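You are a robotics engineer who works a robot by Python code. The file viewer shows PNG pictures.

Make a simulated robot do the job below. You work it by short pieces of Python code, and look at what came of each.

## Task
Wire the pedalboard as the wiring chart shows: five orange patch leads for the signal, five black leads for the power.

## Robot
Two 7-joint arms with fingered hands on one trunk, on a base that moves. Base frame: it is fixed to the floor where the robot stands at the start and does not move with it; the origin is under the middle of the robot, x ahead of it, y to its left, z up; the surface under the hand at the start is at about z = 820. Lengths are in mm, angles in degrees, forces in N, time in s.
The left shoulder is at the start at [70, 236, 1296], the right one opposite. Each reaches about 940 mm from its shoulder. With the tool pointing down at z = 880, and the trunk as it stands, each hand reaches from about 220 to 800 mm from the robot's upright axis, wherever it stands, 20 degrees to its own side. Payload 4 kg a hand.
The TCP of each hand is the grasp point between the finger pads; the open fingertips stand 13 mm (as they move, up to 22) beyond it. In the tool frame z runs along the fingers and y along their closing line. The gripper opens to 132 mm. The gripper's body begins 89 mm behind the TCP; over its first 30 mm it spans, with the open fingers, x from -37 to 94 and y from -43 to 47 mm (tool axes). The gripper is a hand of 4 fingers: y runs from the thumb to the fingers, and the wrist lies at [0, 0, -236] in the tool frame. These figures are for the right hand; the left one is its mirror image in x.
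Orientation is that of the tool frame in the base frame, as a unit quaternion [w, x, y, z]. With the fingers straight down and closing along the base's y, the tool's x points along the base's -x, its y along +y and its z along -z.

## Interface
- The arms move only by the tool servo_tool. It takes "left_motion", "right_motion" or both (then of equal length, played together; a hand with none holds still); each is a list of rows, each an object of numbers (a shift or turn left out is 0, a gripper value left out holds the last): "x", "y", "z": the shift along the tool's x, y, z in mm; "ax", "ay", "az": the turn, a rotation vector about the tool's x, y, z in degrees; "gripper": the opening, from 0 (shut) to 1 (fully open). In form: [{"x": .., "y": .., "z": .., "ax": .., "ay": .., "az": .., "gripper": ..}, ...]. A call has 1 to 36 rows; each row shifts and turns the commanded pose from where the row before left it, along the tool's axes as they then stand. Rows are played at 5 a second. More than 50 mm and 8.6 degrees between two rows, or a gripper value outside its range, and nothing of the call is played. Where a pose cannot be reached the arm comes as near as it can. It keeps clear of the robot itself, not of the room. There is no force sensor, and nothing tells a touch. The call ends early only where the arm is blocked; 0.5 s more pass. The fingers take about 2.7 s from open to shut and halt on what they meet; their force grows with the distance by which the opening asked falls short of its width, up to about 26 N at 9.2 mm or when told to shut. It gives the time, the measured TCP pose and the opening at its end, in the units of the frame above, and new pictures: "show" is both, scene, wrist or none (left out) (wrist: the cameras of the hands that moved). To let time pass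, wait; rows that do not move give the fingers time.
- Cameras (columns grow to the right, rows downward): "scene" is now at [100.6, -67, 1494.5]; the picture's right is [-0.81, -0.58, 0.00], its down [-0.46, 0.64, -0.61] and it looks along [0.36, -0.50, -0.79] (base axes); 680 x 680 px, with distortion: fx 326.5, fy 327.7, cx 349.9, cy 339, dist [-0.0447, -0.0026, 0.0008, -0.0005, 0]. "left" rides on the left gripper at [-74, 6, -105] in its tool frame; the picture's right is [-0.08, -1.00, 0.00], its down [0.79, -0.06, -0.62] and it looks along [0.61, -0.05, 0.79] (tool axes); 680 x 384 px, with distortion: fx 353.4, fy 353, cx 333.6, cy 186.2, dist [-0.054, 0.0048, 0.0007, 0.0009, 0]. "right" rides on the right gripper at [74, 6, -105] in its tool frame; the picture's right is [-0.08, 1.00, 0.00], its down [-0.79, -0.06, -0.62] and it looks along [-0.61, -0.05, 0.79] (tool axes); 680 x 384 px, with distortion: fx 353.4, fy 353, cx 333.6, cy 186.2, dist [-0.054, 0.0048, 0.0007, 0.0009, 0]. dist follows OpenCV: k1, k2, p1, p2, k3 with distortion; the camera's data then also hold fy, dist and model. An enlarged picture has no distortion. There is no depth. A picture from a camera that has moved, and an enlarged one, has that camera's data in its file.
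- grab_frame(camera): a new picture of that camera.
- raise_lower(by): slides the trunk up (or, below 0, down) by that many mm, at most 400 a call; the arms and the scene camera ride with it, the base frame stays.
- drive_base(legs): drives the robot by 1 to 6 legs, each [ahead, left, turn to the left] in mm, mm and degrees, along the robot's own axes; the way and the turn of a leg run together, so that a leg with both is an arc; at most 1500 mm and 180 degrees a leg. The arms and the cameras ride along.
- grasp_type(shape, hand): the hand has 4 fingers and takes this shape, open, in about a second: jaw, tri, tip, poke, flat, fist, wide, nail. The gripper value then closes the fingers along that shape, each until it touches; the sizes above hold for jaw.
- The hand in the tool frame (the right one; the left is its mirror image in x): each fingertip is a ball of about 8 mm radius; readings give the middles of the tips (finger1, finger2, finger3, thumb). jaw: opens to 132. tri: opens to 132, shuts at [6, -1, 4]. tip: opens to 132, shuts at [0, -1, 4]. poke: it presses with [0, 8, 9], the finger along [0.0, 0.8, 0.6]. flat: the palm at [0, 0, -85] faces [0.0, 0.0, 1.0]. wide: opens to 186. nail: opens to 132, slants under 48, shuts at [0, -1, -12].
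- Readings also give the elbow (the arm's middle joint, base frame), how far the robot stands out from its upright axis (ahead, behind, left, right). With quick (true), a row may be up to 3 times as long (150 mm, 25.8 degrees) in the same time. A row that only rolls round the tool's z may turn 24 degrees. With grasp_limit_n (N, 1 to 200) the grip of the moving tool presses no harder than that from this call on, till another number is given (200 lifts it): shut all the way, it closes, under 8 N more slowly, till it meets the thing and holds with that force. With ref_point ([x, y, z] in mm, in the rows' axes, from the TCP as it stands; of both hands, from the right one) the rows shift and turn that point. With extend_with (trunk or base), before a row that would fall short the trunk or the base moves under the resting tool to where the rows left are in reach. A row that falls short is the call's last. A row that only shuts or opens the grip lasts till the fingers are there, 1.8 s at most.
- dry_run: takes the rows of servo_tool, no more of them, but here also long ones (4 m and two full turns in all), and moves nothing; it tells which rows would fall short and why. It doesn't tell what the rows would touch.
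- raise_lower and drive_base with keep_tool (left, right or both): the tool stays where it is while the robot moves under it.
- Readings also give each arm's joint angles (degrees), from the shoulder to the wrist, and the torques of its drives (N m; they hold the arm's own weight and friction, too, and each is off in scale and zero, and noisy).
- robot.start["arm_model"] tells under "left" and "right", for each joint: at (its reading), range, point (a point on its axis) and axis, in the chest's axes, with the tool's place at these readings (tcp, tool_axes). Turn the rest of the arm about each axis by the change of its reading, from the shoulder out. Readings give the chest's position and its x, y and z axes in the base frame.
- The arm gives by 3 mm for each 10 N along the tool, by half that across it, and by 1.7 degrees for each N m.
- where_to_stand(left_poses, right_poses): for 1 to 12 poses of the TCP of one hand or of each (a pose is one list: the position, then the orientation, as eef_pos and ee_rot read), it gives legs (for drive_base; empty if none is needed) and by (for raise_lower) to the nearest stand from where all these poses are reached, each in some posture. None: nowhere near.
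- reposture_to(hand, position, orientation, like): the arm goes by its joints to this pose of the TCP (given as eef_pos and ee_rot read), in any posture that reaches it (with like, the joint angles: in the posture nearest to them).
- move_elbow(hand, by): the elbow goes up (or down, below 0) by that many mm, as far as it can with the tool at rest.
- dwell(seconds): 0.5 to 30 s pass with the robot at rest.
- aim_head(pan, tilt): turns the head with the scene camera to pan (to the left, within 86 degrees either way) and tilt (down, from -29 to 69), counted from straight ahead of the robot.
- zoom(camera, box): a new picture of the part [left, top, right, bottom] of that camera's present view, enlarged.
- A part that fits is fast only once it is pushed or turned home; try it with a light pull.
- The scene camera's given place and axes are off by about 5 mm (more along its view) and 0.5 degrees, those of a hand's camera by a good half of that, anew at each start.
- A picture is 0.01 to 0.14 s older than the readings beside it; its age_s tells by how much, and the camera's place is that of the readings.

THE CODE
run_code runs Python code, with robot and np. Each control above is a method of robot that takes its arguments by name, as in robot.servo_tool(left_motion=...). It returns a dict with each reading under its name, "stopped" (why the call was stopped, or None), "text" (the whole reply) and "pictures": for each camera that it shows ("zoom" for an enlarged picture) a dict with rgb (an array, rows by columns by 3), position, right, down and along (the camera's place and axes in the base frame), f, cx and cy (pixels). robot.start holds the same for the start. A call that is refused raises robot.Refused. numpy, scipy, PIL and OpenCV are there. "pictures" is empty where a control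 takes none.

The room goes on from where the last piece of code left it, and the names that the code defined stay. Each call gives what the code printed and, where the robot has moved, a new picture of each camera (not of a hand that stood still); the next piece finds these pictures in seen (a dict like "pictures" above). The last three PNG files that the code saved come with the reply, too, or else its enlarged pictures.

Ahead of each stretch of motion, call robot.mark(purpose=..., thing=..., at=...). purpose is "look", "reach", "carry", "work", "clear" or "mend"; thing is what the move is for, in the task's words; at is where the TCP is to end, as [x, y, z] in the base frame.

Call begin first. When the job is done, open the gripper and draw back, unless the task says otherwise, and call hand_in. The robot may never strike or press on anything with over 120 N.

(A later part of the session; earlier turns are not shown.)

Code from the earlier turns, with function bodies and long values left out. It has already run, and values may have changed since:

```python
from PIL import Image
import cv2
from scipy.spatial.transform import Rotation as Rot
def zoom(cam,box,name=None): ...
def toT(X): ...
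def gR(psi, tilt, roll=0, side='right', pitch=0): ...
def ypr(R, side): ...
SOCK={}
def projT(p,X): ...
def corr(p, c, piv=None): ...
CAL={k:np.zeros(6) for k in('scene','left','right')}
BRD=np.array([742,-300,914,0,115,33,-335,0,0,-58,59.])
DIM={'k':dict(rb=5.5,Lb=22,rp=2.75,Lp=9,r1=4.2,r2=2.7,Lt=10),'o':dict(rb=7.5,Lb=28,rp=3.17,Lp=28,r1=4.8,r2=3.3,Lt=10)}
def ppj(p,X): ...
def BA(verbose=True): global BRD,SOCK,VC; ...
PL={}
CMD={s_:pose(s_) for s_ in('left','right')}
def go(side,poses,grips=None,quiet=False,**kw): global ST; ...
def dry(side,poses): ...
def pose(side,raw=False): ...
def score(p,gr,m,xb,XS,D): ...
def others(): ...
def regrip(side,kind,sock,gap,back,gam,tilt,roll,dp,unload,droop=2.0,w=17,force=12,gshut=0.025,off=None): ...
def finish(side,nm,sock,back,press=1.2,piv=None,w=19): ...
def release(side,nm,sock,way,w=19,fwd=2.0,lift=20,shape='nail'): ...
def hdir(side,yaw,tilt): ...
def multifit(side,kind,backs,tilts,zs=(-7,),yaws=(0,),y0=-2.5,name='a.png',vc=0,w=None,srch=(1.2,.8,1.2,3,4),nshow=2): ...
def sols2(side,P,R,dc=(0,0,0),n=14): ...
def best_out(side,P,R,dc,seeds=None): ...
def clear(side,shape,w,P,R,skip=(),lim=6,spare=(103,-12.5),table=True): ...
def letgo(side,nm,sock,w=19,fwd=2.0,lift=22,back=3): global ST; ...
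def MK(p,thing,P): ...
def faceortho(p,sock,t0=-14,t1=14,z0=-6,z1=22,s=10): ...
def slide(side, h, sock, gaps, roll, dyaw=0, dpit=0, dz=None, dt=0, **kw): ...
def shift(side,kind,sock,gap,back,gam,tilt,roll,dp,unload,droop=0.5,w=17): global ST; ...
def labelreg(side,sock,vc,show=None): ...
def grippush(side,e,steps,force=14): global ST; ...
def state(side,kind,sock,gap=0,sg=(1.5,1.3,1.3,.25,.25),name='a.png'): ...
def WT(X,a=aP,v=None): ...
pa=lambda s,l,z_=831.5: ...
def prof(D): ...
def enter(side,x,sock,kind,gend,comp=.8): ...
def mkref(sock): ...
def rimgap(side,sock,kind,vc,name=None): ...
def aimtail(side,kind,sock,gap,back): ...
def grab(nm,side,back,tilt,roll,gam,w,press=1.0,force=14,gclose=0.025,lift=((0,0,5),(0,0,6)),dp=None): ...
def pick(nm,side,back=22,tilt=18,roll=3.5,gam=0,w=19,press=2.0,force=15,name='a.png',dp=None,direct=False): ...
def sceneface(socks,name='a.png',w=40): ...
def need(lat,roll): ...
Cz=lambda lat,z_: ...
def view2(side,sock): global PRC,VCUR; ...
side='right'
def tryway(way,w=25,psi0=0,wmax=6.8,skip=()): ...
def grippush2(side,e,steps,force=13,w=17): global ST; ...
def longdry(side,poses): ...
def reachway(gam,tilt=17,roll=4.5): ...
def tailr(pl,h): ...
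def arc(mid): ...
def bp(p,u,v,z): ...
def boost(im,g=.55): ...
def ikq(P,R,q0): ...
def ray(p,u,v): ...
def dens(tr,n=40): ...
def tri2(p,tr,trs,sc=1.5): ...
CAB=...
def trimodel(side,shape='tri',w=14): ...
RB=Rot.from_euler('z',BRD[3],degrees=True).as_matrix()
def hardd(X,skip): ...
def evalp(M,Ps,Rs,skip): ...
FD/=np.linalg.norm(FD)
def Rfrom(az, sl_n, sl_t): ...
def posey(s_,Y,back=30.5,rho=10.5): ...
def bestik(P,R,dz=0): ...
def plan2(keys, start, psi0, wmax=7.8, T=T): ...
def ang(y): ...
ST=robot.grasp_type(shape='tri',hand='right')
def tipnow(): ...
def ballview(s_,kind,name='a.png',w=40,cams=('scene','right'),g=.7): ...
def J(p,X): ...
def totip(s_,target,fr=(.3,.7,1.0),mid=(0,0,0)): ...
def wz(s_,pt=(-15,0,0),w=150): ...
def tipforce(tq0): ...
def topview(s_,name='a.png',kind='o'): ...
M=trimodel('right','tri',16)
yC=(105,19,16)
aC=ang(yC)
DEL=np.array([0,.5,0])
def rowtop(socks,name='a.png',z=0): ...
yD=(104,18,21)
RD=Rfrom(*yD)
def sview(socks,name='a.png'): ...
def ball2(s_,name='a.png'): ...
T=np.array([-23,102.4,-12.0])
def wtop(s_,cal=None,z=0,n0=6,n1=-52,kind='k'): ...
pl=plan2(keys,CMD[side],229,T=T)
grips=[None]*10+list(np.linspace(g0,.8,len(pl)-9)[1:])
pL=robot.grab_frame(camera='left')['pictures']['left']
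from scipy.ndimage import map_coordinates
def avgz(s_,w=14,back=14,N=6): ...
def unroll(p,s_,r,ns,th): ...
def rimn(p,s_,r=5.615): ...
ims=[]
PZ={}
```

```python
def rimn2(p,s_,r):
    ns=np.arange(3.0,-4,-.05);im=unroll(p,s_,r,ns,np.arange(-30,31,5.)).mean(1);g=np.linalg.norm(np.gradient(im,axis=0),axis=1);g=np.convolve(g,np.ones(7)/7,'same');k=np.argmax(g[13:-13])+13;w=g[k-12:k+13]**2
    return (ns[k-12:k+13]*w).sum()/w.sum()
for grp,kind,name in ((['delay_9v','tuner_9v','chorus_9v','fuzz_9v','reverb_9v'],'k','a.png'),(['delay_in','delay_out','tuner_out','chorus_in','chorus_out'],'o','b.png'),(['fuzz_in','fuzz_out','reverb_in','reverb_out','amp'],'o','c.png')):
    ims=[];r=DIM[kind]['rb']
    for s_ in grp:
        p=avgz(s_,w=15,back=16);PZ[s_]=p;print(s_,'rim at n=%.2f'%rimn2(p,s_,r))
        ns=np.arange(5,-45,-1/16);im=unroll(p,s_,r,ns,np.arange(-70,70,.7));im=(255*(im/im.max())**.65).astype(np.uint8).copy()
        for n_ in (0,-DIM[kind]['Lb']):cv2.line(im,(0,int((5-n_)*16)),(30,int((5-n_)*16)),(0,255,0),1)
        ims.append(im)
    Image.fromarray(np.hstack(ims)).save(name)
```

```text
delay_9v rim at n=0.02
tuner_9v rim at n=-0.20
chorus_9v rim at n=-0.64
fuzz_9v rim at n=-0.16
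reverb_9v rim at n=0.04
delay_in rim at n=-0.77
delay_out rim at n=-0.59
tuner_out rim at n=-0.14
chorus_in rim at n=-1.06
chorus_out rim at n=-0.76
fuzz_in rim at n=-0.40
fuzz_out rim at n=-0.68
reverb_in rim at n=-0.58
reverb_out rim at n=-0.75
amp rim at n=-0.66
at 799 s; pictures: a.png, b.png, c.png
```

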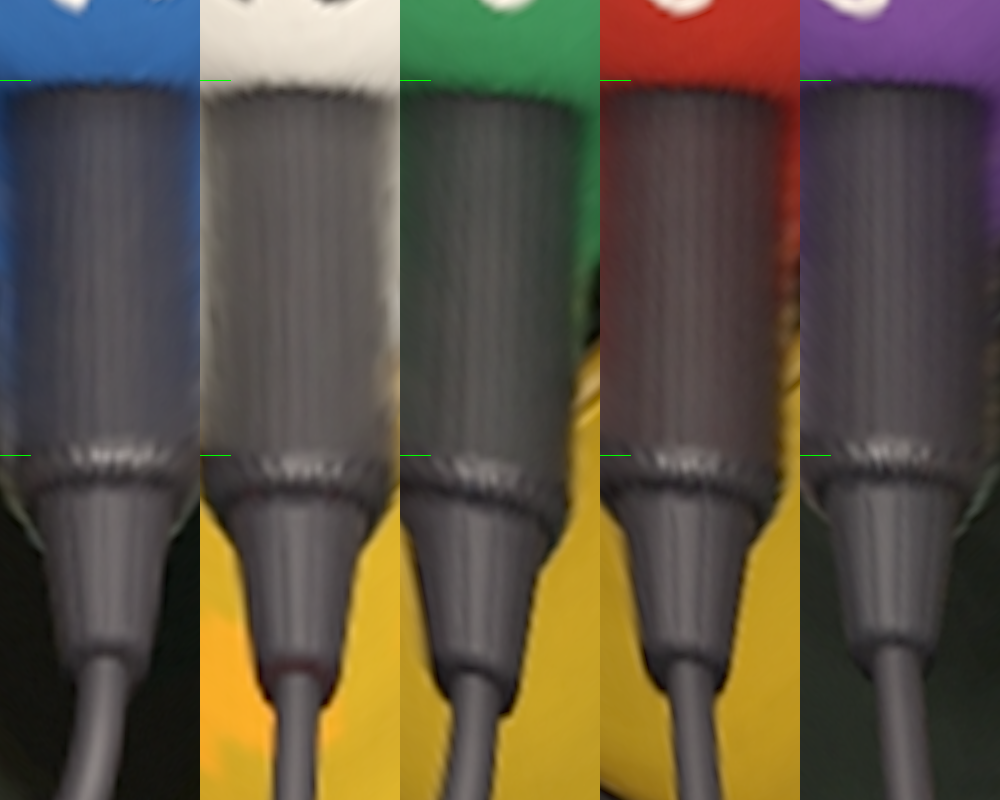

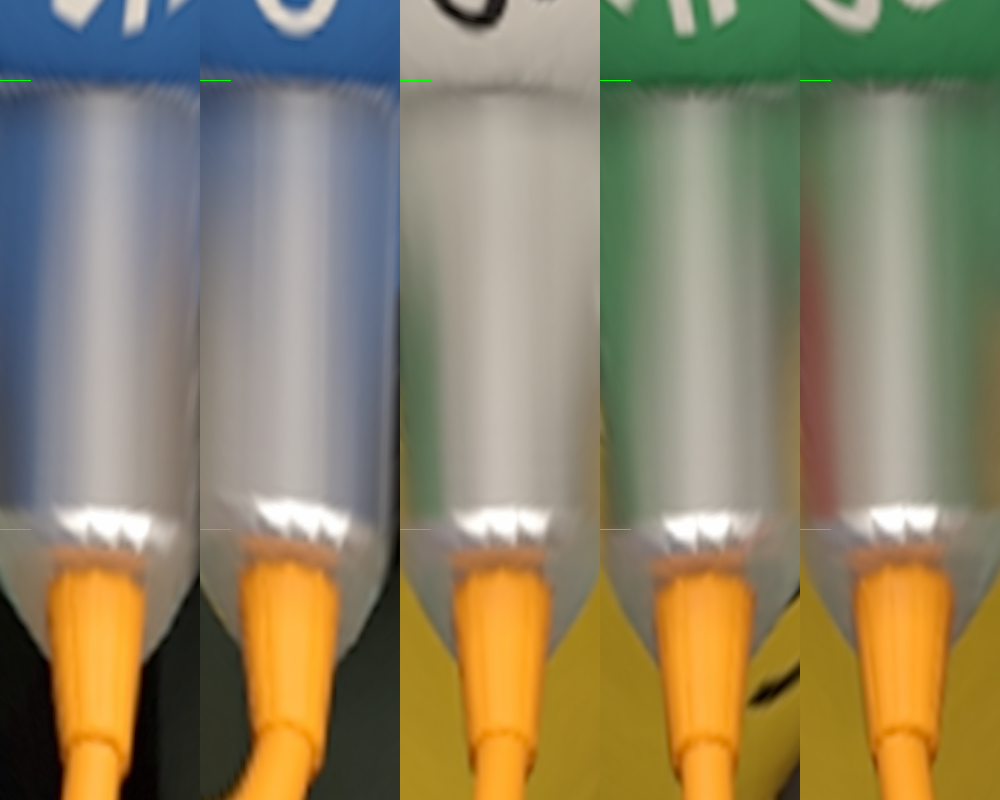

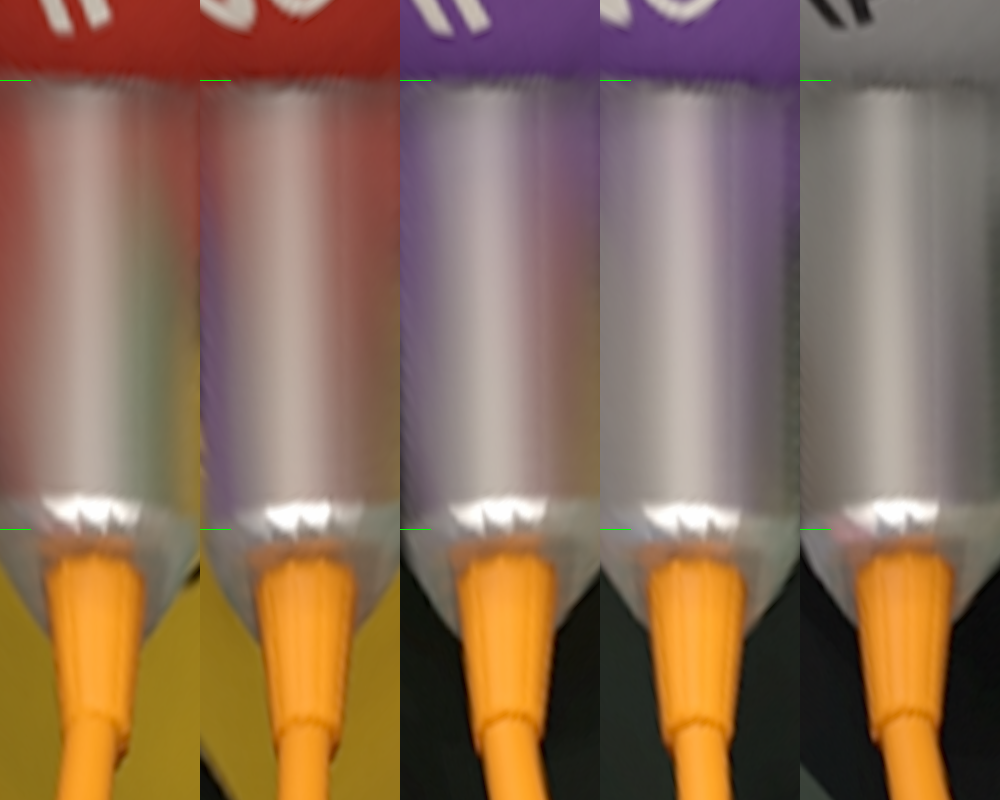

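```python
def clr(P,R,M=M,skip=()):
    C,r,tag=M;X=P+C@R.T;ob=hardd(X,skip);out=[]
    for k,v in ob.items():
        v=v-r;i=v.argmin()
        if v[i]<16: out.append((round(float(v[i]),1),k,tag[i],np.round(X[i]-SOCK['C'],0).tolist()))
    return sorted(out)
LOG=[([676.44,-211.37,954.49],[-133.97,-38.25,-56.18],[-41.45,2.68,4.69]),([675.11,-212.93,954.91],[-133.25,-38.89,-56.11],[-41.87,.15,5.41]),([673.3,-213.04,953.73],[-132.06,-40.03,-55.6],[-40.37,.51,1.87]),([665.63,-212.59,953.04],[-130.59,-41.32,-54.73],[-44.73,-3.03,1.61])]
for P_,a_,tp in LOG:
    R_=gR(*a_,side);P_=np.array(P_);nt=(P_+R_@T-SOCK['C'])@RB;print('neutral tip',nt,'read',tp,'finger defl (tool)',R_.T@(RB@(np.array(tp)-nt)));print(clr(P_,R_))
print({k:np.round(v,1) for k,v in PL.items()})
print(ST['right_fingertips'])
```

```text
neutral tip [-39.92   1.21   3.58] read [-41.45, 2.68, 4.69] finger defl (tool) [-0.7 -2.1  0.9]
[(-0.8, 'k1b', 'front', [-40.0, 2.0, 3.0]), (1.6, 'o2b', 'fprox', [-41.0, 3.0, 73.0]), (7.4, 'o3b', 'gmid', [-27.0, 41.0, 78.0]), (9.5, 'pedals', 'gprox', [-20.0, 7.0, 81.0]), (14.6, 'k3b', 'front', [-55.0, -18.0, 55.0])]
neutral tip [-40.61   0.04   3.91] read [-41.87, 0.15, 5.41] finger defl (tool) [-0.6  -1.8  -0.49]
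[(-0.1, 'k1b', 'front', [-40.0, 1.0, 3.0]), (2.4, 'o2b', 'fprox', [-42.0, 1.0, 73.0]), (8.6, 'o3b', 'gmid', [-28.0, 39.0, 79.0]), (10.6, 'pedals', 'gprox', [-21.0, 6.0, 81.0]), (15.0, 'k3b', 'front', [-56.0, -19.0, 55.0])]
neutral tip [-40.95   0.21   2.92] read [-40.37, 0.51, 1.87] finger defl (tool) [0.21 1.   0.7 ]
[(0.2, 'k1b', 'front', [-41.0, 1.0, 2.0]), (2.1, 'o2b', 'fprox', [-43.0, 1.0, 72.0]), (8.1, 'o3b', 'gmid', [-30.0, 39.0, 78.0]), (12.1, 'pedals', 'gprox', [-23.0, 6.0, 80.0])]
neutral tip [-46.49   0.77   2.72] read [-44.73, -3.03, 1.61] finger defl (tool) [ 0.3   3.1  -3.01]
[(5.6, 'o2b', 'gprox', [-30.0, 7.0, 80.0]), (5.7, 'k1b', 'front', [-46.0, 1.0, 2.0]), (10.0, 'o3b', 'gmid', [-37.0, 40.0, 78.0])]
{'o1a': array([ 736.6, -330.8,  921. ,   -0.3,    0. ]), 'o1b': array([738.4, -33.1, 920.7,  -0.3,   0. ]), 'o2a': array([ 735.7, -446.9,  921.1,   -0.3,    0. ]), 'o2b': array([ 737.1, -265. ,  920.9,   -0.3,    0. ]), 'o3a': array([ 736.3, -380.8,  920.9,   -0.3,    0. ]), 'o3b': array([ 737.5, -215. ,  920.9,   -0.3,    0. ]), 'o4a': array([ 734.5, -635.9,  921.1,   -0.4,    0. ]), 'o4b': array([ 734.9, -562.9,  921.1,   -0.4,    0. ]), 'o5a': array([737.8, -98.9, 921.1,  -0.3,   0. ]), 'o5b': array([ 735.3, -496.9,  921.1,   -0.4,    0. ]), 'k1a': array([738. , -65.9, 921.1,  -0.4,   0. ]), 'k1b': array([ 736.7, -268. ,  863.3,   -0.2,    0. ]), 'k2a': array([ 737.2, -148.1,  863.3,   -0.2,    0. ]), 'k2b': array([ 737.7, -182. ,  920.9,   -0.3,    0. ]), 'k3a': array([ 737.3, -208.1,  863.1,   -0.3,    0. ]), 'k3b': array([ 736.8, -297.9,  920.9,   -0.3,    0. ]), 'k4a': array([ 737. , -328.2,  862.8,   -0.3,    0. ]), 'k4b': array([ 735.9, -413.9,  921.1,   -0.3,    0. ]), 'k5a': array([ 736.5, -448.2,  862.8,   -0.3,    0. ]), 'k5b': array([ 735.3, -529.9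,  921.1,   -0.3,    0. ])}
[[22.8, 60.6, 6.2], [0.2, 59.7, 5.6], [-22.8, 102.8, -11.8], [-0.6, -61.1, 4.1]]
at 799 s; pictures: none, as the robot has not moved
```

```python
print('DEL',DEL)
for k in ('o5','o2b','k3b'): print(k,np.round(np.array(CAB[k])-SOCK['C'],0).tolist())
Bt=SOCK['C']+RB@np.array([-40.3,.3,2.5])
Y=np.array([(az,sn,st) for az in range(80,141,4) for sn in range(10,31,2) for st in range(10,33,2)],float)
Rs=np.array([Rfrom(*y) for y in Y]);Ps=Bt-Rs@T
hd,sd=evalp(M,Ps,Rs,('k1b',))
sc=np.minimum(hd-4,(sd+1.5)*2);ii=np.argsort(-sc)[:14]
for i in ii:
    m_,q_=bestik(Ps[i],Rs[i]);print(Y[i],'hard %.1f soft %.1f'%(hd[i],sd[i]),'margin %.0f'%m_,q_.round(0),np.round(ypr(Rs[i],side),0),clr(Ps[i],Rs[i],skip=('k1b',))[:2])
R_=Rfrom(*yD);print('yD',evalp(M,(Bt-R_@T)[None],R_[None],('k1b',)))
```

```text
DEL [0.  0.5 0. ]
o5 [[-37.0, 169.0, 58.0], [-55.0, 164.0, 58.0], [-63.0, 133.0, 61.0], [-65.0, 92.0, 61.0], [-66.0, 51.0, 60.0], [-71.0, 26.0, 62.0], [-71.0, 4.0, 60.0], [-75.0, -9.0, 60.0], [-75.0, -32.0, 56.0], [-75.0, -75.0, 55.0], [-71.0, -132.0, 55.0], [-67.0, -182.0, 54.0], [-59.0, -217.0, 56.0], [-39.0, -229.0, 58.0]]
o2b [[-39.0, 3.0, 58.0], [-51.0, 3.0, 57.0], [-60.0, -0.0, 50.0], [-75.0, -8.0, 42.0], [-80.0, -16.0, 31.0], [-84.0, -24.0, 20.0]]
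k3b [[-33.0, -30.0, 58.0], [-52.0, -29.0, 54.0], [-65.0, -24.0, 48.0], [-75.0, -12.0, 46.0], [-87.0, 1.0, 42.0]]
[108.  20.  18.] hard 4.3 soft -1.5 margin 21 [  88.   45. -126.   88.   -5.   42. -149.] [-130.  -39.  -50.] [(4.3, 'o2b', 'fprox', [-48.0, 6.0, 71.0]), (5.3, 'o3b', 'gmid', [-36.0, 45.0, 75.0])]
[100.  22.  16.] hard 3.7 soft -1.3 margin 22 [  87.   48. -125.   92.   -1.   34. -145.] [-137.  -40.  -50.] [(3.7, 'o2b', 'fprox', [-47.0, 6.0, 71.0]), (4.1, 'o3b', 'gmid', [-30.0, 43.0, 76.0])]
[104.  22.  16.] hard 3.7 soft -1.3 margin 21 [  88.   47. -126.   91.   -3.   36. -147.] [-134.  -39.  -49.] [(3.7, 'o3b', 'gmid', [-34.0, 45.0, 75.0]), (4.8, 'o2b', 'fprox', [-48.0, 7.0, 71.0])]
[112.  18.  18.] hard 4.0 soft -1.8 margin 21 [  89.   43. -126.   85.   -8.   46. -151.] [-128.  -37.  -50.] [(4.0, 'o2b', 'fprox', [-47.0, 7.0, 71.0]), (4.7, 'o3b', 'gmid', [-38.0, 47.0, 74.0])]
[100.  22.  18.] hard 3.6 soft -1.9 margin 22 [  86.   48. -125.   91.   -0.   36. -145.] [-135.  -42.  -52.] [(3.6, 'o2b', 'fprox', [-47.0, 4.0, 71.0]), (6.3, 'o3b', 'gmid', [-31.0, 41.0, 77.0])]
[104.  22.  18.] hard 4.7 soft -1.9 margin 21 [  87.   47. -126.   90.   -2.   38. -148.] [-132.  -41.  -50.] [(4.7, 'o2b', 'fprox', [-48.0, 5.0, 71.0]), (5.8, 'o3b', 'gmid', [-34.0, 43.0, 76.0])]
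[108.  22.  18.] hard 5.9 soft -1.9 margin 20 [  88.   46. -127.   89.   -4.   40. -150.] [-129.  -41.  -48.] [(5.9, 'o2b', 'fprox', [-50.0, 6.0, 71.0]), (6.1, 'o3b', 'gmid', [-38.0, 45.0, 75.0])]
[108.  20.  16.] hard 3.2 soft -1.4 margin 21 [  89.   45. -126.   89.   -6.   40. -149.] [-132.  -37.  -49.] [(3.2, 'o3b', 'gmid', [-35.0, 47.0, 74.0]), (4.5, 'o2b', 'fprox', [-48.0, 8.0, 71.0])]
[104.  20.  18.] hard 3.2 soft -1.5 margin 22 [  87.   46. -125.   88.   -3.   40. -146.] [-133.  -39.  -51.] [(3.2, 'o2b', 'fprox', [-46.0, 5.0, 71.0]), (4.9, 'o3b', 'gmid', [-32.0, 43.0, 76.0])]
[96. 22. 14.] hard 2.9 soft -1.6 margin 22 [  87.   49. -125.   93.   -1.   30. -142.] [-142.  -38.  -51.] [(2.9, 'o2b', 'fprox', [-45.0, 7.0, 71.0]), (3.6, 'o3b', 'gmid', [-26.0, 43.0, 75.0])]
[108.  18.  18.] hard 2.8 soft -1.1 margin 22 [  88.   45. -125.   86.   -6.   44. -148.] [-131.  -37.  -51.] [(2.8, 'o2b', 'fprox', [-45.0, 6.0, 71.0]), (4.1, 'o3b', 'gmid', [-34.0, 45.0, 75.0])]
[96. 22. 18.] hard 2.7 soft -1.9 margin 23 [  85.   49. -124.   91.    2.   35. -142.] [-138.  -42.  -53.] [(2.7, 'o2b', 'fprox', [-45.0, 3.0, 71.0]), (7.9, 'o3b', 'gmid', [-27.0, 39.0, 78.0])]
[96. 22. 16.] hard 2.7 soft -1.3 margin 23 [  86.   49. -124.   92.    0.   32. -142.] [-140.  -40.  -52.] [(2.7, 'o2b', 'fprox', [-45.0, 5.0, 71.0]), (5.8, 'o3b', 'gmid', [-26.0, 41.0, 77.0])]
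[104.  20.  16.] hard 2.7 soft 0.2 margin 22 [  88.   46. -125.   89.   -4.   38. -146.] [-135.  -37.  -50.] [(2.7, 'o3b', 'gmid', [-31.0, 45.0, 75.0]), (3.3, 'o2b', 'fprox', [-46.0, 7.0, 71.0])]
yD (array([1.97]), array([-3.82]))
at 799 s; pictures: none, as the robot has not moved
```

```python
for w_ in (14,3):
    Mw=trimodel(side,'tri',w_)
    hd,sd=evalp(Mw,Ps,Rs,('k1b',));sc=np.minimum(hd-5,(sd+1.5)*2);ii=np.argsort(-sc)[:6];print('w',w_)
    for i in ii:
        print(Y[i],'hard %.1f soft %.1f'%(hd[i],sd[i]),np.round(ypr(Rs[i],side),0),clr(Ps[i],Rs[i],Mw,skip=('k1b',))[:3])
# left hand, mirrored
TL=T*np.array([-1,1,1]);ML=trimodel('left','tri',3)
Y2=np.array([(az,sn,st) for az in range(-150,151,10) for sn in range(0,36,4) for st in range(-40,41,4)],float)
R2=np.array([Rfrom(*y) for y in Y2])
for nm,Mx,Tx in (('left',ML,TL),('right',Mw,T)):
    P2=Bt-R2@Tx;hd2=[];sd2=[]
    for k in range(0,len(Y2),500):
        a_,b_=evalp(Mx,P2[k:k+500],R2[k:k+500],('k1b',));hd2.append(a_);sd2.append(b_)
    hd2=np.concatenate(hd2);sd2=np.concatenate(sd2);sc=np.minimum(hd2-6,(sd2+1.5)*2);print(nm)
    for i in np.argsort(-sc)[:10]:print(Y2[i],'hard %.1f soft %.1f'%(hd2[i],sd2[i]),'tool z',R2[i][:,2].round(2),'x',R2[i][:,0].round(2))
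```

```text
w 14
[108.  20.  18.] hard 4.8 soft -1.5 [-130.  -39.  -50.] [(4.8, 'o2b', 'fprox', [-48.0, 6.0, 71.0]), (6.0, 'o3b', 'gmid', [-36.0, 46.0, 76.0])]
[112.  18.  18.] hard 4.5 soft -1.2 [-128.  -37.  -50.] [(4.5, 'o2b', 'fprox', [-47.0, 7.0, 71.0]), (5.3, 'o3b', 'gmid', [-38.0, 47.0, 75.0])]
[104.  22.  16.] hard 4.4 soft -1.3 [-134.  -39.  -49.] [(4.4, 'o3b', 'gmid', [-34.0, 46.0, 76.0]), (5.3, 'o2b', 'fprox', [-49.0, 8.0, 71.0])]
[104.  22.  18.] hard 5.2 soft -1.9 [-132.  -41.  -50.] [(5.2, 'o2b', 'fprox', [-49.0, 6.0, 71.0]), (6.5, 'o3b', 'gmid', [-35.0, 44.0, 77.0])]
[108.  22.  18.] hard 6.4 soft -1.9 [-129.  -41.  -48.] [(6.4, 'o2b', 'fprox', [-50.0, 7.0, 71.0]), (6.7, 'o3b', 'gmid', [-39.0, 46.0, 76.0])]
[100.  22.  16.] hard 4.2 soft -1.3 [-137.  -40.  -50.] [(4.2, 'o2b', 'fprox', [-47.0, 7.0, 71.0]), (4.6, 'o3b', 'gmid', [-30.0, 44.0, 77.0]), (16.0, 'pedals', 'gprox', [-26.0, 10.0, 81.0])]
w 3
[108.  20.  16.] hard 7.9 soft 0.3 [-132.  -37.  -49.] [(7.9, 'o2b', 'fprox', [-49.0, 10.0, 73.0]), (8.1, 'o3b', 'gmid', [-39.0, 50.0, 79.0])]
[104.  20.  16.] hard 6.7 soft 0.3 [-135.  -37.  -50.] [(6.7, 'o2b', 'fprox', [-48.0, 9.0, 74.0]), (7.3, 'o3b', 'gmid', [-34.0, 48.0, 80.0])]
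[108.  18.  16.] hard 6.6 soft 0.7 [-134.  -35.  -50.] [(6.6, 'o2b', 'fprox', [-47.0, 10.0, 74.0]), (7.0, 'o3b', 'gmid', [-36.0, 50.0, 79.0])]
[112.  16.  16.] hard 6.5 soft 0.6 [-131.  -33.  -50.] [(6.5, 'o2b', 'fprox', [-46.0, 11.0, 74.0]), (7.0, 'o3b', 'gmid', [-38.0, 52.0, 78.0])]
[116.  14.  16.] hard 6.5 soft -0.8 [-129.  -31.  -50.] [(6.5, 'o2b', 'fprox', [-46.0, 11.0, 74.0]), (6.5, 'o3b', 'gmid', [-41.0, 53.0, 77.0]), (14.6, 'k3b', 'front', [-54.0, -15.0, 56.0])]
[108.  20.  14.] hard 6.3 soft -0.8 [-135.  -35.  -47.] [(6.3, 'o3b', 'gmid', [-38.0, 52.0, 77.0]), (8.4, 'o2b', 'fprox', [-49.0, 12.0, 73.0])]
left
[140.  16. -20.] hard 12.2 soft 0.9 tool z [-0.35  0.18 -0.92] x [ 0.64  0.76 -0.09]
[150.  16. -20.] hard 12.2 soft 0.9 tool z [-0.42  0.07 -0.9 ] x [ 0.49  0.85 -0.17]
[150.  16. -16.] hard 10.6 soft 0.9 tool z [-0.42  0.13 -0.9 ] x [ 0.5   0.86 -0.1 ]
[140.  16. -16.] hard 10.6 soft 0.9 tool z [-0.34  0.24 -0.91] x [ 0.64  0.77 -0.04]
[-120.   16.  -20.] hard 9.7 soft 0.9 tool z [-0.22 -0.83 -0.52] x [-0.8   0.46 -0.4 ]
[90. 20. 16.] hard 15.7 soft 0.3 tool z [ 0.16  0.88 -0.45] x [ 0.94 -0.    0.34]
[-130.   12.  -20.] hard 9.6 soft 1.4 tool z [-0.36 -0.76 -0.54] x [-0.71  0.6  -0.37]
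[100.  20.  16.] hard 15.7 soft 0.3 tool z [ 0.05  0.87 -0.49] x [0.91 0.16 0.38]
[130.  20.  16.] hard 15.7 soft 0.3 tool z [-0.24  0.74 -0.63] x [0.7  0.58 0.42]
[140.  20.  16.] hard 15.7 soft 0.3 tool z [-0.31  0.66 -0.68] x [0.59 0.7  0.41]
right
[-60.  12. -28.] hard 12.6 soft 1.2 tool z [ 0.47 -0.85 -0.24] x [-0.86 -0.5   0.08]
[-60.  12. -24.] hard 11.0 soft 1.5 tool z [ 0.47 -0.83 -0.3 ] x [-0.87 -0.5   0.04]
[-60.  12. -32.] hard 10.9 soft 1.3 tool z [ 0.47 -0.86 -0.18] x [-0.86 -0.5   0.13]
[-110.   16.  -20.] hard 12.2 soft 0.9 tool z [-0.12 -0.87 -0.47] x [-0.87  0.32 -0.37]
[-120.   16.  -20.] hard 12.2 soft 0.9 tool z [-0.22 -0.83 -0.52] x [-0.8   0.46 -0.4 ]
[-130.   16.  -20.] hard 12.2 soft 0.9 tool z [-0.31 -0.77 -0.57] x [-0.7   0.59 -0.41]
[-140.   16.  -20.] hard 12.2 soft 0.9 tool z [-0.38 -0.69 -0.61] x [-0.58  0.7  -0.42]
[-150.   16.  -16.] hard 10.6 soft 0.9 tool z [-0.43 -0.57 -0.7 ] x [-0.47  0.81 -0.36]
[-60.   8. -28.] hard 10.6 soft 3.0 tool z [ 0.45 -0.85 -0.27] x [-0.86 -0.49  0.14]
[-140.   16.  -16.] hard 10.6 soft 0.9 tool z [-0.37 -0.66 -0.66] x [-0.6   0.71 -0.37]
at 799 s; pictures: none, as the robot has not moved
```

```python
p=corr(zoom('scene',[385,300,455,370]),CAL['scene']+VC[('scene',2)]);im=boost(p['rgb'],.6).copy()
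for k,v in CAB.items():
    for u in ppj(p,np.array(v,float)):cv2.circle(im,(int(u[0]),int(u[1])),3,(0,255,255) if k[0]=='o' else (255,0,255),-1)
yN=(108,20,16);RN=Rfrom(*yN);dN=RN@FD
for s in range(0,100,10):
    u=ppj(p,(Bt-dN*s+[-3,0,0])[None])[0];cv2.circle(im,(int(u[0]),int(u[1])),4,(0,255,0),1)
Image.fromarray(im).save('a.png')
```

```text
at 799 s; pictures: a.png
```

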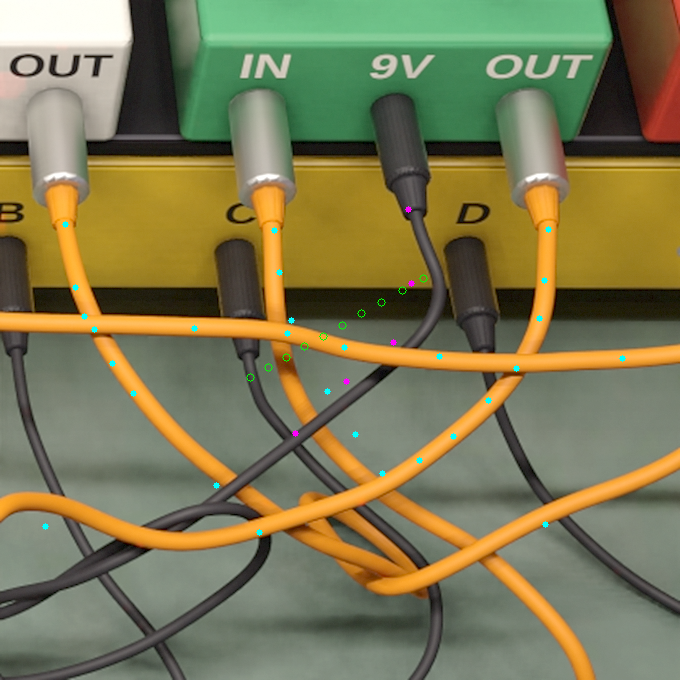

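```python
Mw=trimodel(side,'tri',4);aN=np.array(ypr(RN,side));aN[0]+=360;print(aN,dN)
Be=Bt+np.array([-3.5,2.0,.8])   # the arm lags about 2 mm to the right and 1 mm low here
keys=[(Be-dN*150+[-22,-15,0],aN,45),(Be-dN*95,aN,32),(Be-dN*45,aN,20),(Be-dN*14+[-.5,0,0],aN,11),(Be+[-1.5,0,0],aN,5)]
pl=plan2(keys,CMD[side],200,T=T)
Ps_=np.array([p for p,R in pl]);Rs_=np.array([R for p,R in pl])
hd,sd=evalp(Mw,Ps_,Rs_,());print(len(pl),hd.round(0),sd.round(1));print(dry(side,pl))
print(np.round(Ps_+Rs_@T-SOCK['C'],0))
```

```text
[227.64 -37.15 -48.68] [ 0.33  0.26 -0.91]
20 [172. 173. 173. 173. 167. 154. 135. 117.  97.  72.  45.  31.  20.  19.  18.  18.  11.   7.   5.   5.] [208.4 200.6 175.6 157.2 142.3 125.9 109.1  92.6  77.4  51.   22.5   5.7   0.2  -1.6  -1.9  -2.2  -2.8  -3.1  -3.3  -3.4]
every row is in reach
[[-251. -351.  137.]
 [-238. -310.  138.]
 [-225. -269.  138.]
 [-210. -229.  139.]
 [-195. -188.  139.]
 [-177. -149.  139.]
 [-158. -111.  139.]
 [-135.  -74.  139.]
 [-109.  -45.  137.]
 [ -91.  -32.  117.]
 [ -76.  -23.   91.]
 [ -69.  -17.   74.]
 [ -63.  -12.   56.]
 [ -58.   -8.   41.]
 [ -54.   -6.   32.]
 [ -51.   -3.   22.]
 [ -48.   -1.   14.]
 [ -47.    1.   10.]
 [ -46.    2.    6.]
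 [ -45.    3.    3.]]
at 799 s; pictures: scene
```

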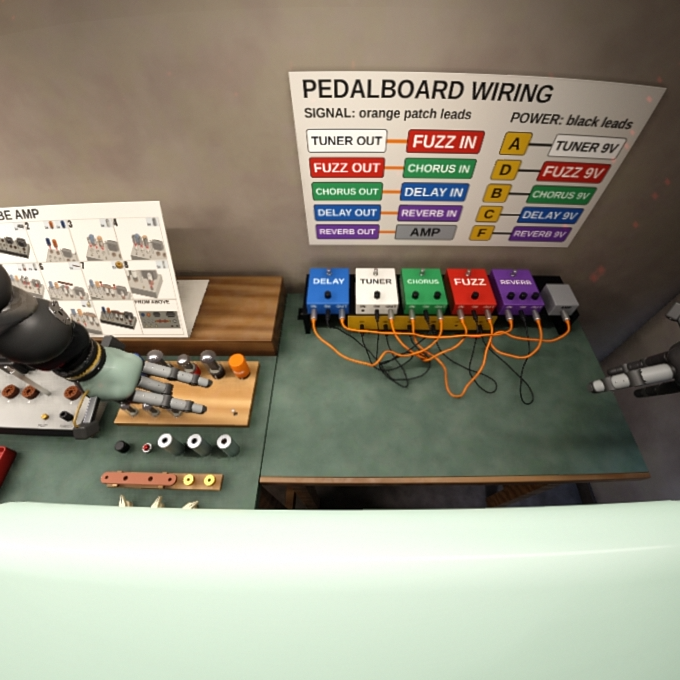

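```python
keys=[(Be-dN*150+[-16,-15,0],aN,45),(Be-dN*95+[6,-1.5,0],aN,30),(Be-dN*55+[6,-1.5,0],aN,18),(Be-dN*18+[2,-.5,0],aN,11),(Be+[-1.5,0,0],aN,5)]
pl=plan2(keys,CMD[side],200,T=T)
Ps_=np.array([p for p,R in pl]);Rs_=np.array([R for p,R in pl])
hd,sd=evalp(Mw,Ps_,Rs_,());print(len(pl),hd.round(0),sd.round(1));r_=dry(side,pl);print(r_)
assert 'every row' in r_ and hd.min()>3.5
MK('mend','power plug in supply C',pl[-1][0])
g_=list(np.linspace(101/132,4/132,9)[1:])+[None]*(len(pl)-8)
go(side,pl,g_)
tq0=np.array(ST['right_joint torques']);print(ST['right_fingertips'])
_=ball2('C')
```

```text
21 [172. 173. 173. 173. 163. 150. 131. 113.  93.  69.  43.  28.  18.  15.  15.  16.  13.  10.   7.   5.   5.] [207.9 199.3 173.4 154.2 139.  122.2 105.5  89.4  75.3  51.3  25.6  10.9   4.5   2.5   1.5   0.3  -1.   -1.7  -2.4  -3.1  -3.4]
every row is in reach
right t=803.3 [ 661.12 -205.71  946.03] [-132.49  -37.19  -48.67] err [-0.05 -2.56 -0.19] w 3.7 q [60, 48, -76, 87, -48, 31, -172]
[[22.7, 9.4, 5.5], [0.2, 10.1, 5.0], [-23.1, 102.6, -11.3], [-0.2, -11.9, 4.4]]
tip - socket [-45.51   0.12   2.55] cmd tip [-45.31   2.27   3.3 ]
at 803 s; pictures: scene, right, a.png
```

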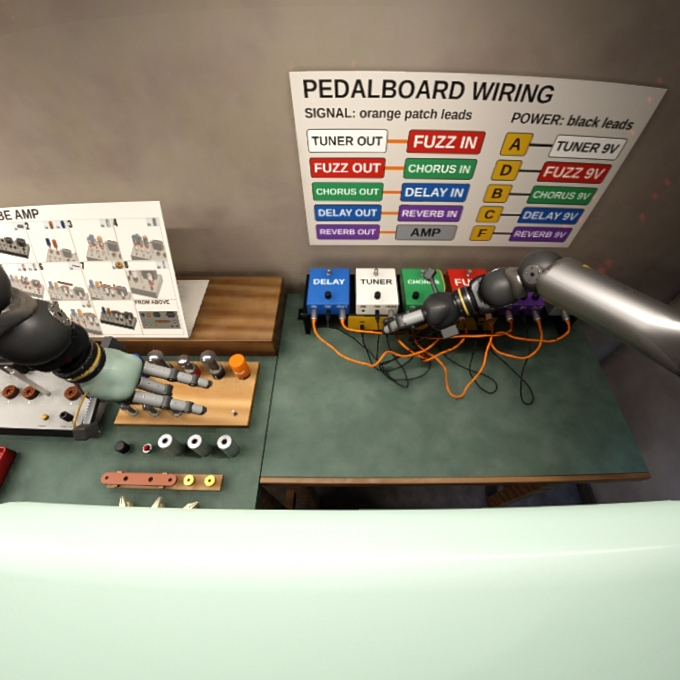

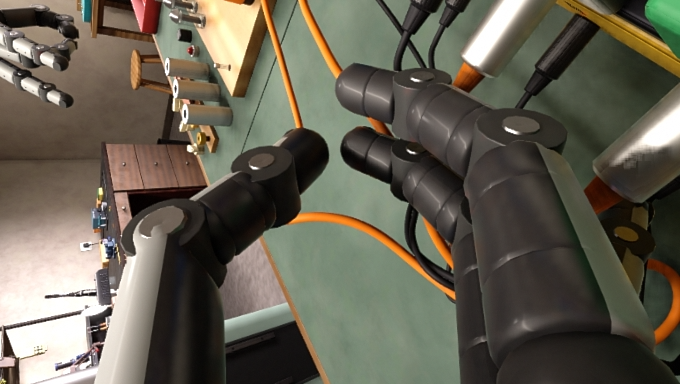

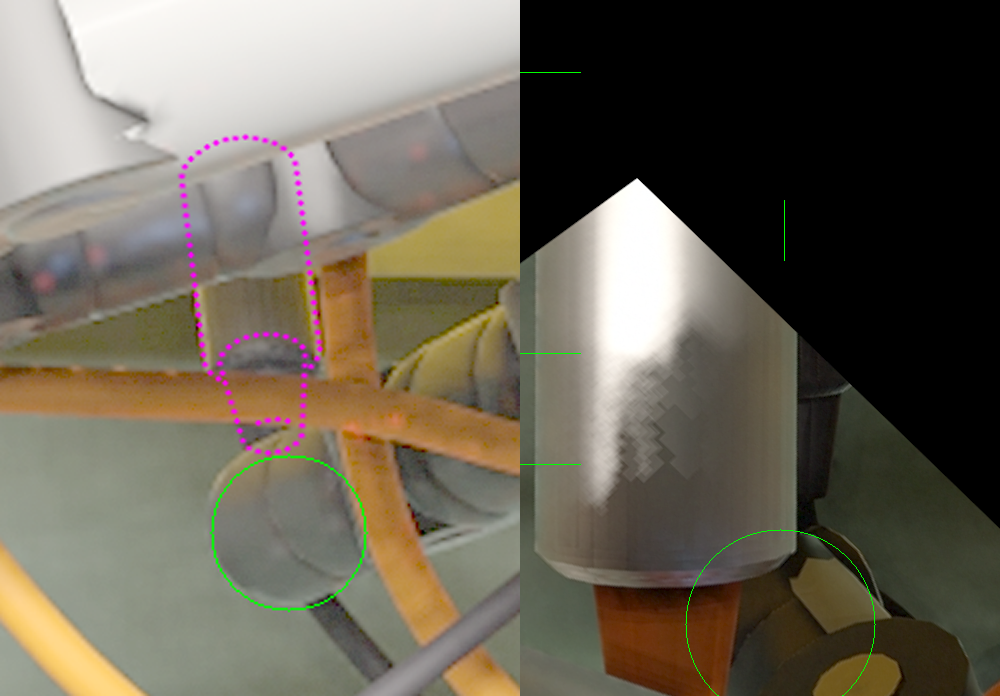

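```python
R5=gR(*LOG[3][1],side);w10=(Rot.from_matrix(gR(*LOG[0][1],side)@R5.T).as_rotvec()/10.5+Rot.from_matrix(gR(*LOG[1][1],side)@R5.T).as_rotvec()/9.5)/2*10*.9
print('turn per 10 N',np.degrees(w10))
d10=np.array([-9.0,-1.0,-1.7]);base=np.array([-42.4,2.3,2.7])
def lpose(F,adj=(0,0,0)):
    R_=Rot.from_rotvec(-w10*max(F,0)/10).as_matrix()@RN
    B_=SOCK['C']+RB@(base+np.array(adj,float)-d10*max(F,0)/10+[min(F,0),0,0]);return B_-R_@T,R_
def state():
    P_,R_=pose(side);print('force',tipforce(tq0)[0],'neutral tip',((P_+R_@T-SOCK['C'])@RB).round(2),'ypr',np.round(ypr(R_,side),1),'finger',ST['right_fingertips'][2],clr(P_+[1.5,0,.5],R_,Mw,('k1b',))[:2])
pl=[lpose(F) for F in (-1.5,0,2,4,6,7.5,9)]
print(dry(side,pl))
MK('work','power plug in supply C',lpose(16)[0])
go(side,pl);state();_=ball2('C')
```

```text
turn per 10 N [-0.18  1.88 -0.68]
every row is in reach
right t=805.1 [ 665.68 -206.29  943.9 ] [-132.3   -37.39  -48.88] err [-3.51 -3.42 -2.49] w 3.7 q [62, 48, -80, 86, -45, 33, -172]
force [8.16 0.44 1.08] neutral tip [-40.97  -0.55   0.69] ypr [-132.3  -37.4  -48.9] finger [-23.5, 98.7, -8.5] [(5.9, 'o2b', 'fprox', [-48.0, 9.0, 72.0]), (6.7, 'o3b', 'gmid', [-37.0, 49.0, 77.0])]
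tip - socket [-43.35   3.91   1.45] cmd tip [-34.3    3.2    4.23]
at 805 s; pictures: scene, right, a.png
```

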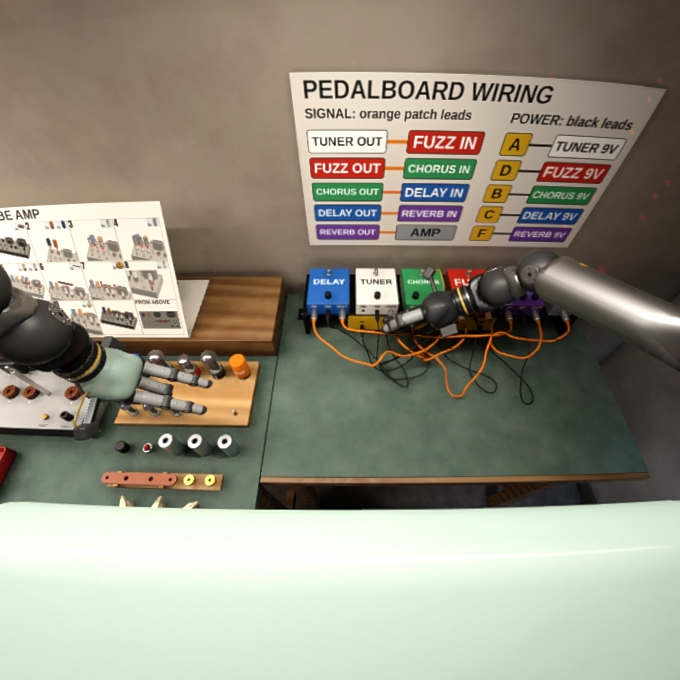

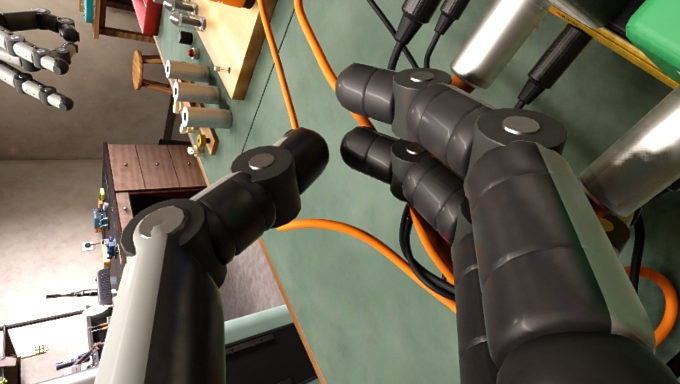

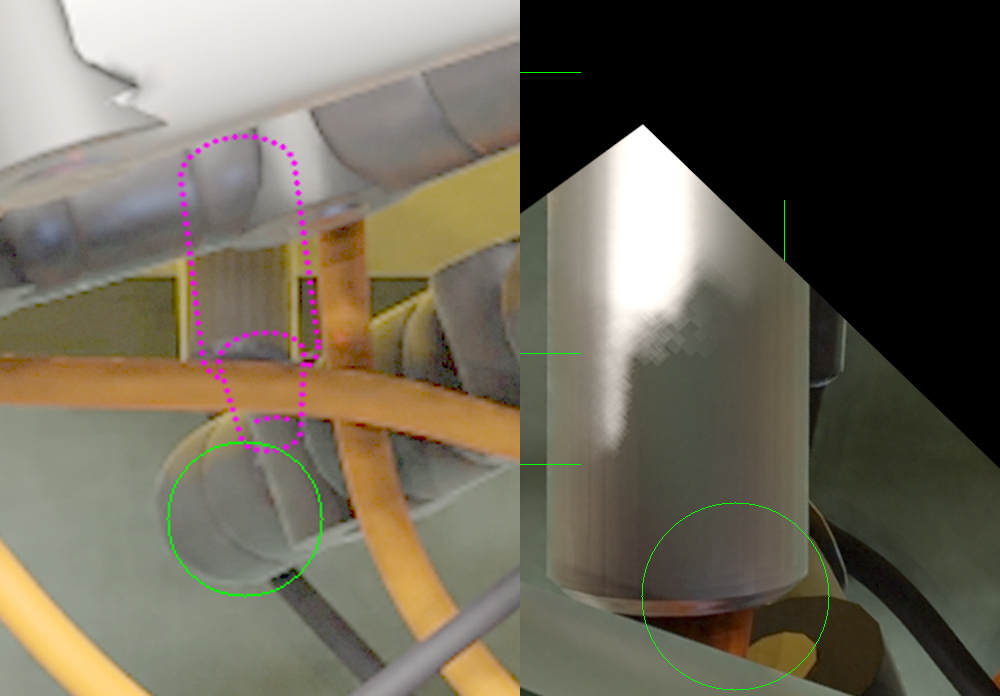

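```python
IN=np.array([0,-FD[2],FD[1]]);print('IN',IN,'flex now',(np.array(ST['right_fingertips'][2])-T)@IN,'n along IN',(RN@IN))
def bent(fl):
    C,r,tag=Mw;C=C.copy();ii=[i for i,t_ in enumerate(tag) if t_=='front'];s=1-np.arange(len(ii))/(len(ii)-1);C[ii]+=np.outer(s**1.4,IN*fl);return C,r,tag
kf=.5;out=[]
for az in range(84,117,4):
    best=[]
    for sn in range(14,29,2):
        for st in range(10,23,2):
            R_=Rfrom(az,sn,st);fl=-15*(R_@IN)[0]/kf;P_=SOCK['C']+[-40,0,2.3]-R_@(T+IN*fl)
            hd,sd=evalp(bent(fl),P_[None],R_[None],('k1b',));best.append((min(hd[0]-5,(sd[0]+3)*1.5),az,sn,st,round(fl,1),round(hd[0],1),round(sd[0],1)))
    for b in sorted(best)[-2:]:print(np.round(b,1))
```

```text
IN [ 0.   -0.69  0.73] flex now 5.0851162811684425 n along IN [-0.36  0.92  0.13]
[-0.7 84.  24.  14.  -0.   4.3 -3.4]
[-0.7 84.  24.  16.   0.3  4.3 -3.3]
[-0.6 88.  24.  14.   1.8  4.5 -3.4]
[-0.5 88.  24.  16.   2.2  4.5 -3.2]
[-0.5 92.  24.  12.   3.2  4.8 -3.3]
[-0.3 92.  24.  14.   3.6  4.7 -3.1]
[-0.  96.  24.  12.   5.   5.1 -3. ]
[-0.  96.  24.  14.   5.4  5.  -3. ]
[ -0.6 100.   24.   14.    7.1   5.3  -3.4]
[  0.4 100.   24.   12.    6.7   5.4  -2.4]
[ -1.  104.   22.   12.    8.4   4.   -1.7]
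[  0.3 104.   24.   12.    8.3   5.3  -2.3]
[ -0.9 108.   24.   12.   10.    5.6  -3.6]
[ -0.8 108.   22.   12.   10.1   4.2  -2.4]
[ -2.4 112.   20.   14.   12.2   2.9  -4.6]
[ -2.1 112.   20.   12.   11.8   2.9  -3.7]
[ -3.3 116.   18.   14.   13.9   1.7  -4.6]
[ -3.  116.   20.   14.   13.8   3.   -5. ]
at 805 s; pictures: none, as the robot has not moved
```

```python
def lp(F,y,flex,tgt=(-43.3,.9,1.5)):
    R_=Rfrom(*y);err=np.array([-.2,-2.1,-.75])+max(F,0)/10*np.array([-7.9,-2.0,-3.3])
    B_=SOCK['C']+RB@(np.array(tgt,float)-err)-R_@IN*flex;Rc_=Rot.from_rotvec(-w10*max(F,0)/10).as_matrix()@R_
    return B_-Rc_@T,Rc_
def tween(pz,n,fr=None):
    P0,R0=CMD[side];P1,R1=pz;B0_=P0+R0@T;B1_=P1+R1@T;w=Rot.from_matrix(R1@R0.T).as_rotvec();o=[]
    for s in (np.arange(1,n+1)/n if fr is None else fr):
        R_=Rot.from_rotvec(w*s).as_matrix()@R0;o.append((B0_+(B1_-B0_)*s-R_@T,R_))
    return o
yQ=(98,23,13.5)
pl=tween(lp(9,yQ,4.7),0,(.15,.4,.65,.87,1));print(dry(side,pl))
go(side,pl);state();_=ball2('C')
```

```text
every row is in reach
right t=806.6 [ 675.25 -202.33  947.38] [-140.55  -39.18  -49.46] err [-2.91  0.47 -0.4 ] w 3.7 q [56, 52, -76, 92, -37, 24, -164]
force [ 9.95 -1.64 -0.03] neutral tip [-41.42   0.92   3.  ] ypr [-140.6  -39.2  -49.5] finger [-23.4, 104.9, -14.2] [(7.1, 'o3b', 'gmid', [-30.0, 48.0, 81.0]), (7.7, 'o2b', 'fprox', [-48.0, 10.0, 74.0])]
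tip - socket [-40.98  -2.27   2.05] cmd tip [-35.01   0.26   4.53]
at 807 s; pictures: scene, right, a.png
```

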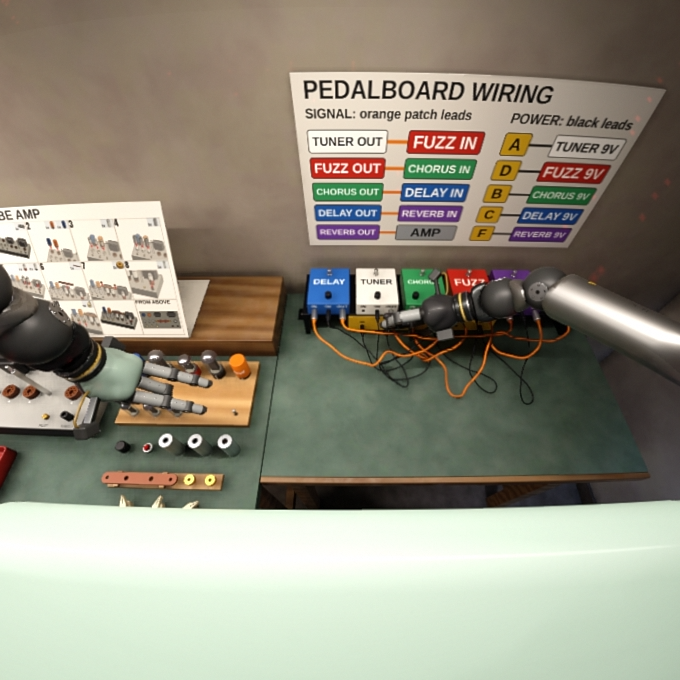

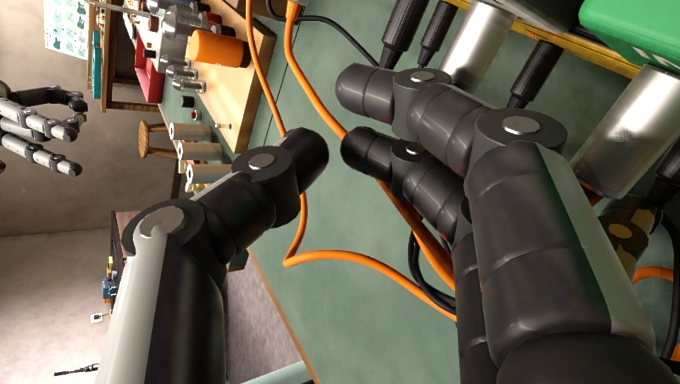

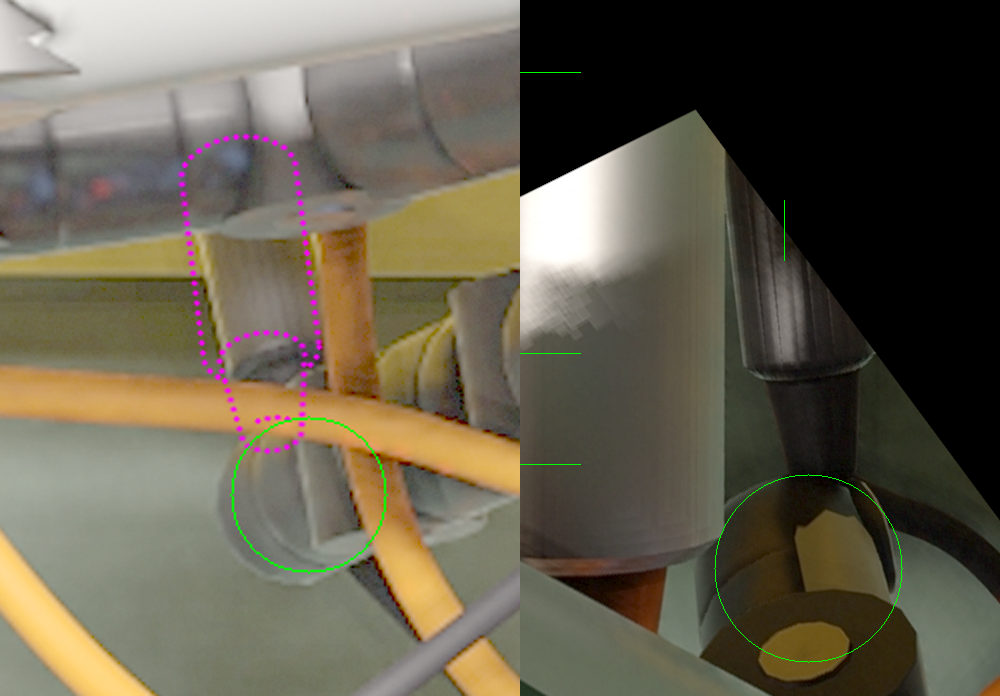

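```python
def more(dF,adj=(0,0,0),n=3):
    P0,R0=CMD[side];R1=Rot.from_rotvec(-w10*dF/10).as_matrix()@R0;B1=P0+R0@T+np.array([8.5,0,1.5])*dF/10+adj
    return tween((B1-R1@T,R1),n)
go(side,more(3.5,(0,.6,0)));state();_=ball2('C')
```

```text
right t=807.7 [ 673.99 -202.47  946.52] [-140.79  -39.39  -49.13] err [-5.96 -0.09 -1.58] w 3.7 q [56, 52, -75, 93, -37, 24, -164]
force [12.21 -1.8   0.8 ] neutral tip [-42.67   0.39   2.44] ypr [-140.8  -39.4  -49.1] finger [-22.9, 105.5, -15.1] [(6.9, 'o3b', 'gmid', [-32.0, 47.0, 80.0]), (8.1, 'o2b', 'fprox', [-49.0, 10.0, 74.0])]
tip - socket [-41.65  -3.82   1.71] cmd tip [-32.04   0.87   5.06]
at 808 s; pictures: scene, a.png
```

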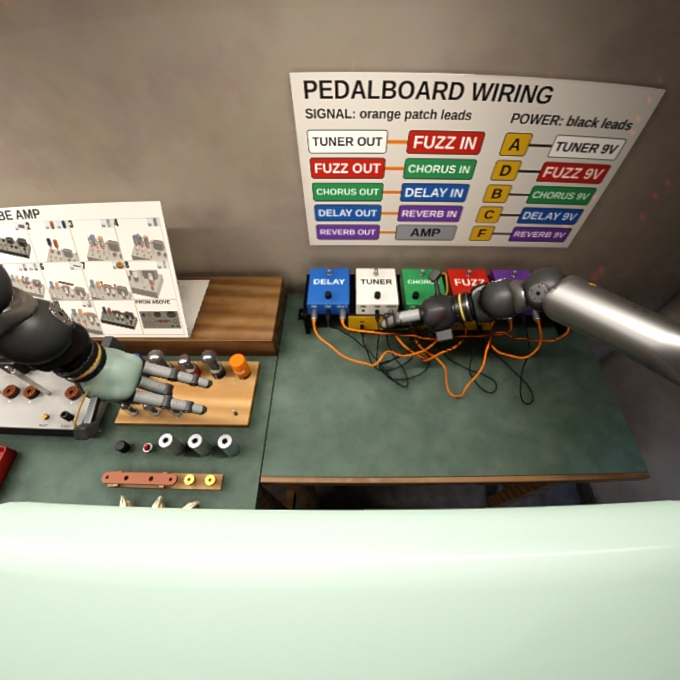

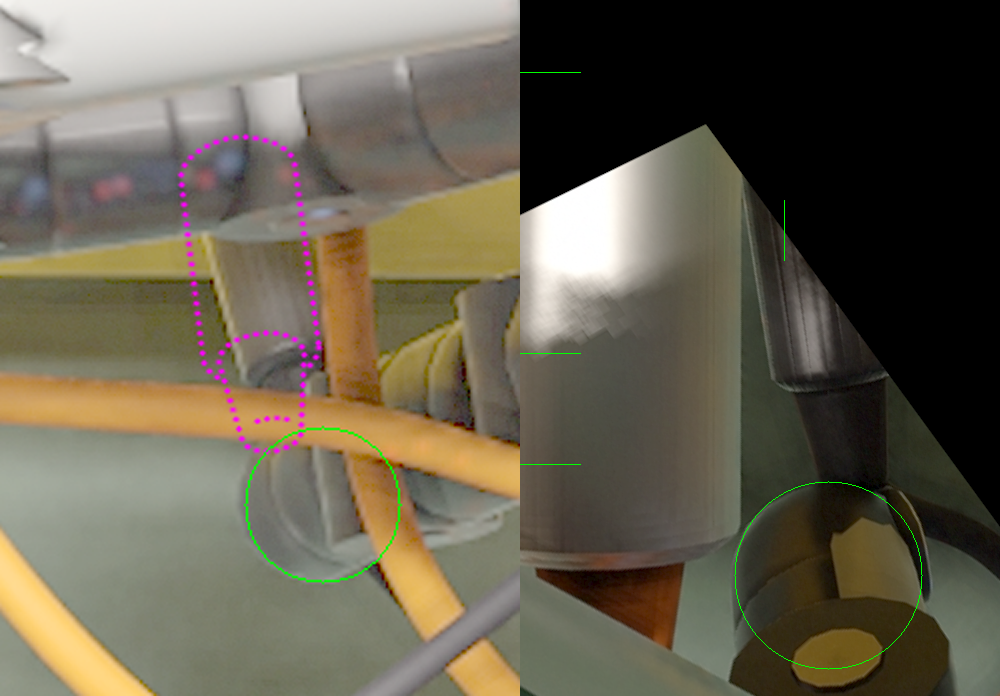

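```python
go(side,more(0,(0,2.4,0)));state();_=ball2('C')
```

```text
right t=808.8 [ 673.87 -200.38  946.4 ] [-141.11  -39.3   -49.07] err [-6.08 -0.39 -1.7 ] w 3.5 q [56, 52, -75, 93, -37, 23, -163]
force [12.61 -0.27 -0.26] neutral tip [-43.1    2.27   2.42] ypr [-141.1  -39.3  -49.1] finger [-23.1, 107.9, -15.9] [(6.4, 'o3b', 'gmid', [-32.0, 49.0, 80.0]), (9.0, 'o2b', 'fprox', [-50.0, 12.0, 74.0])]
tip - socket [-41.38  -3.86   0.2 ] cmd tip [-32.05   3.27   5.06]
at 809 s; pictures: scene, a.png
```

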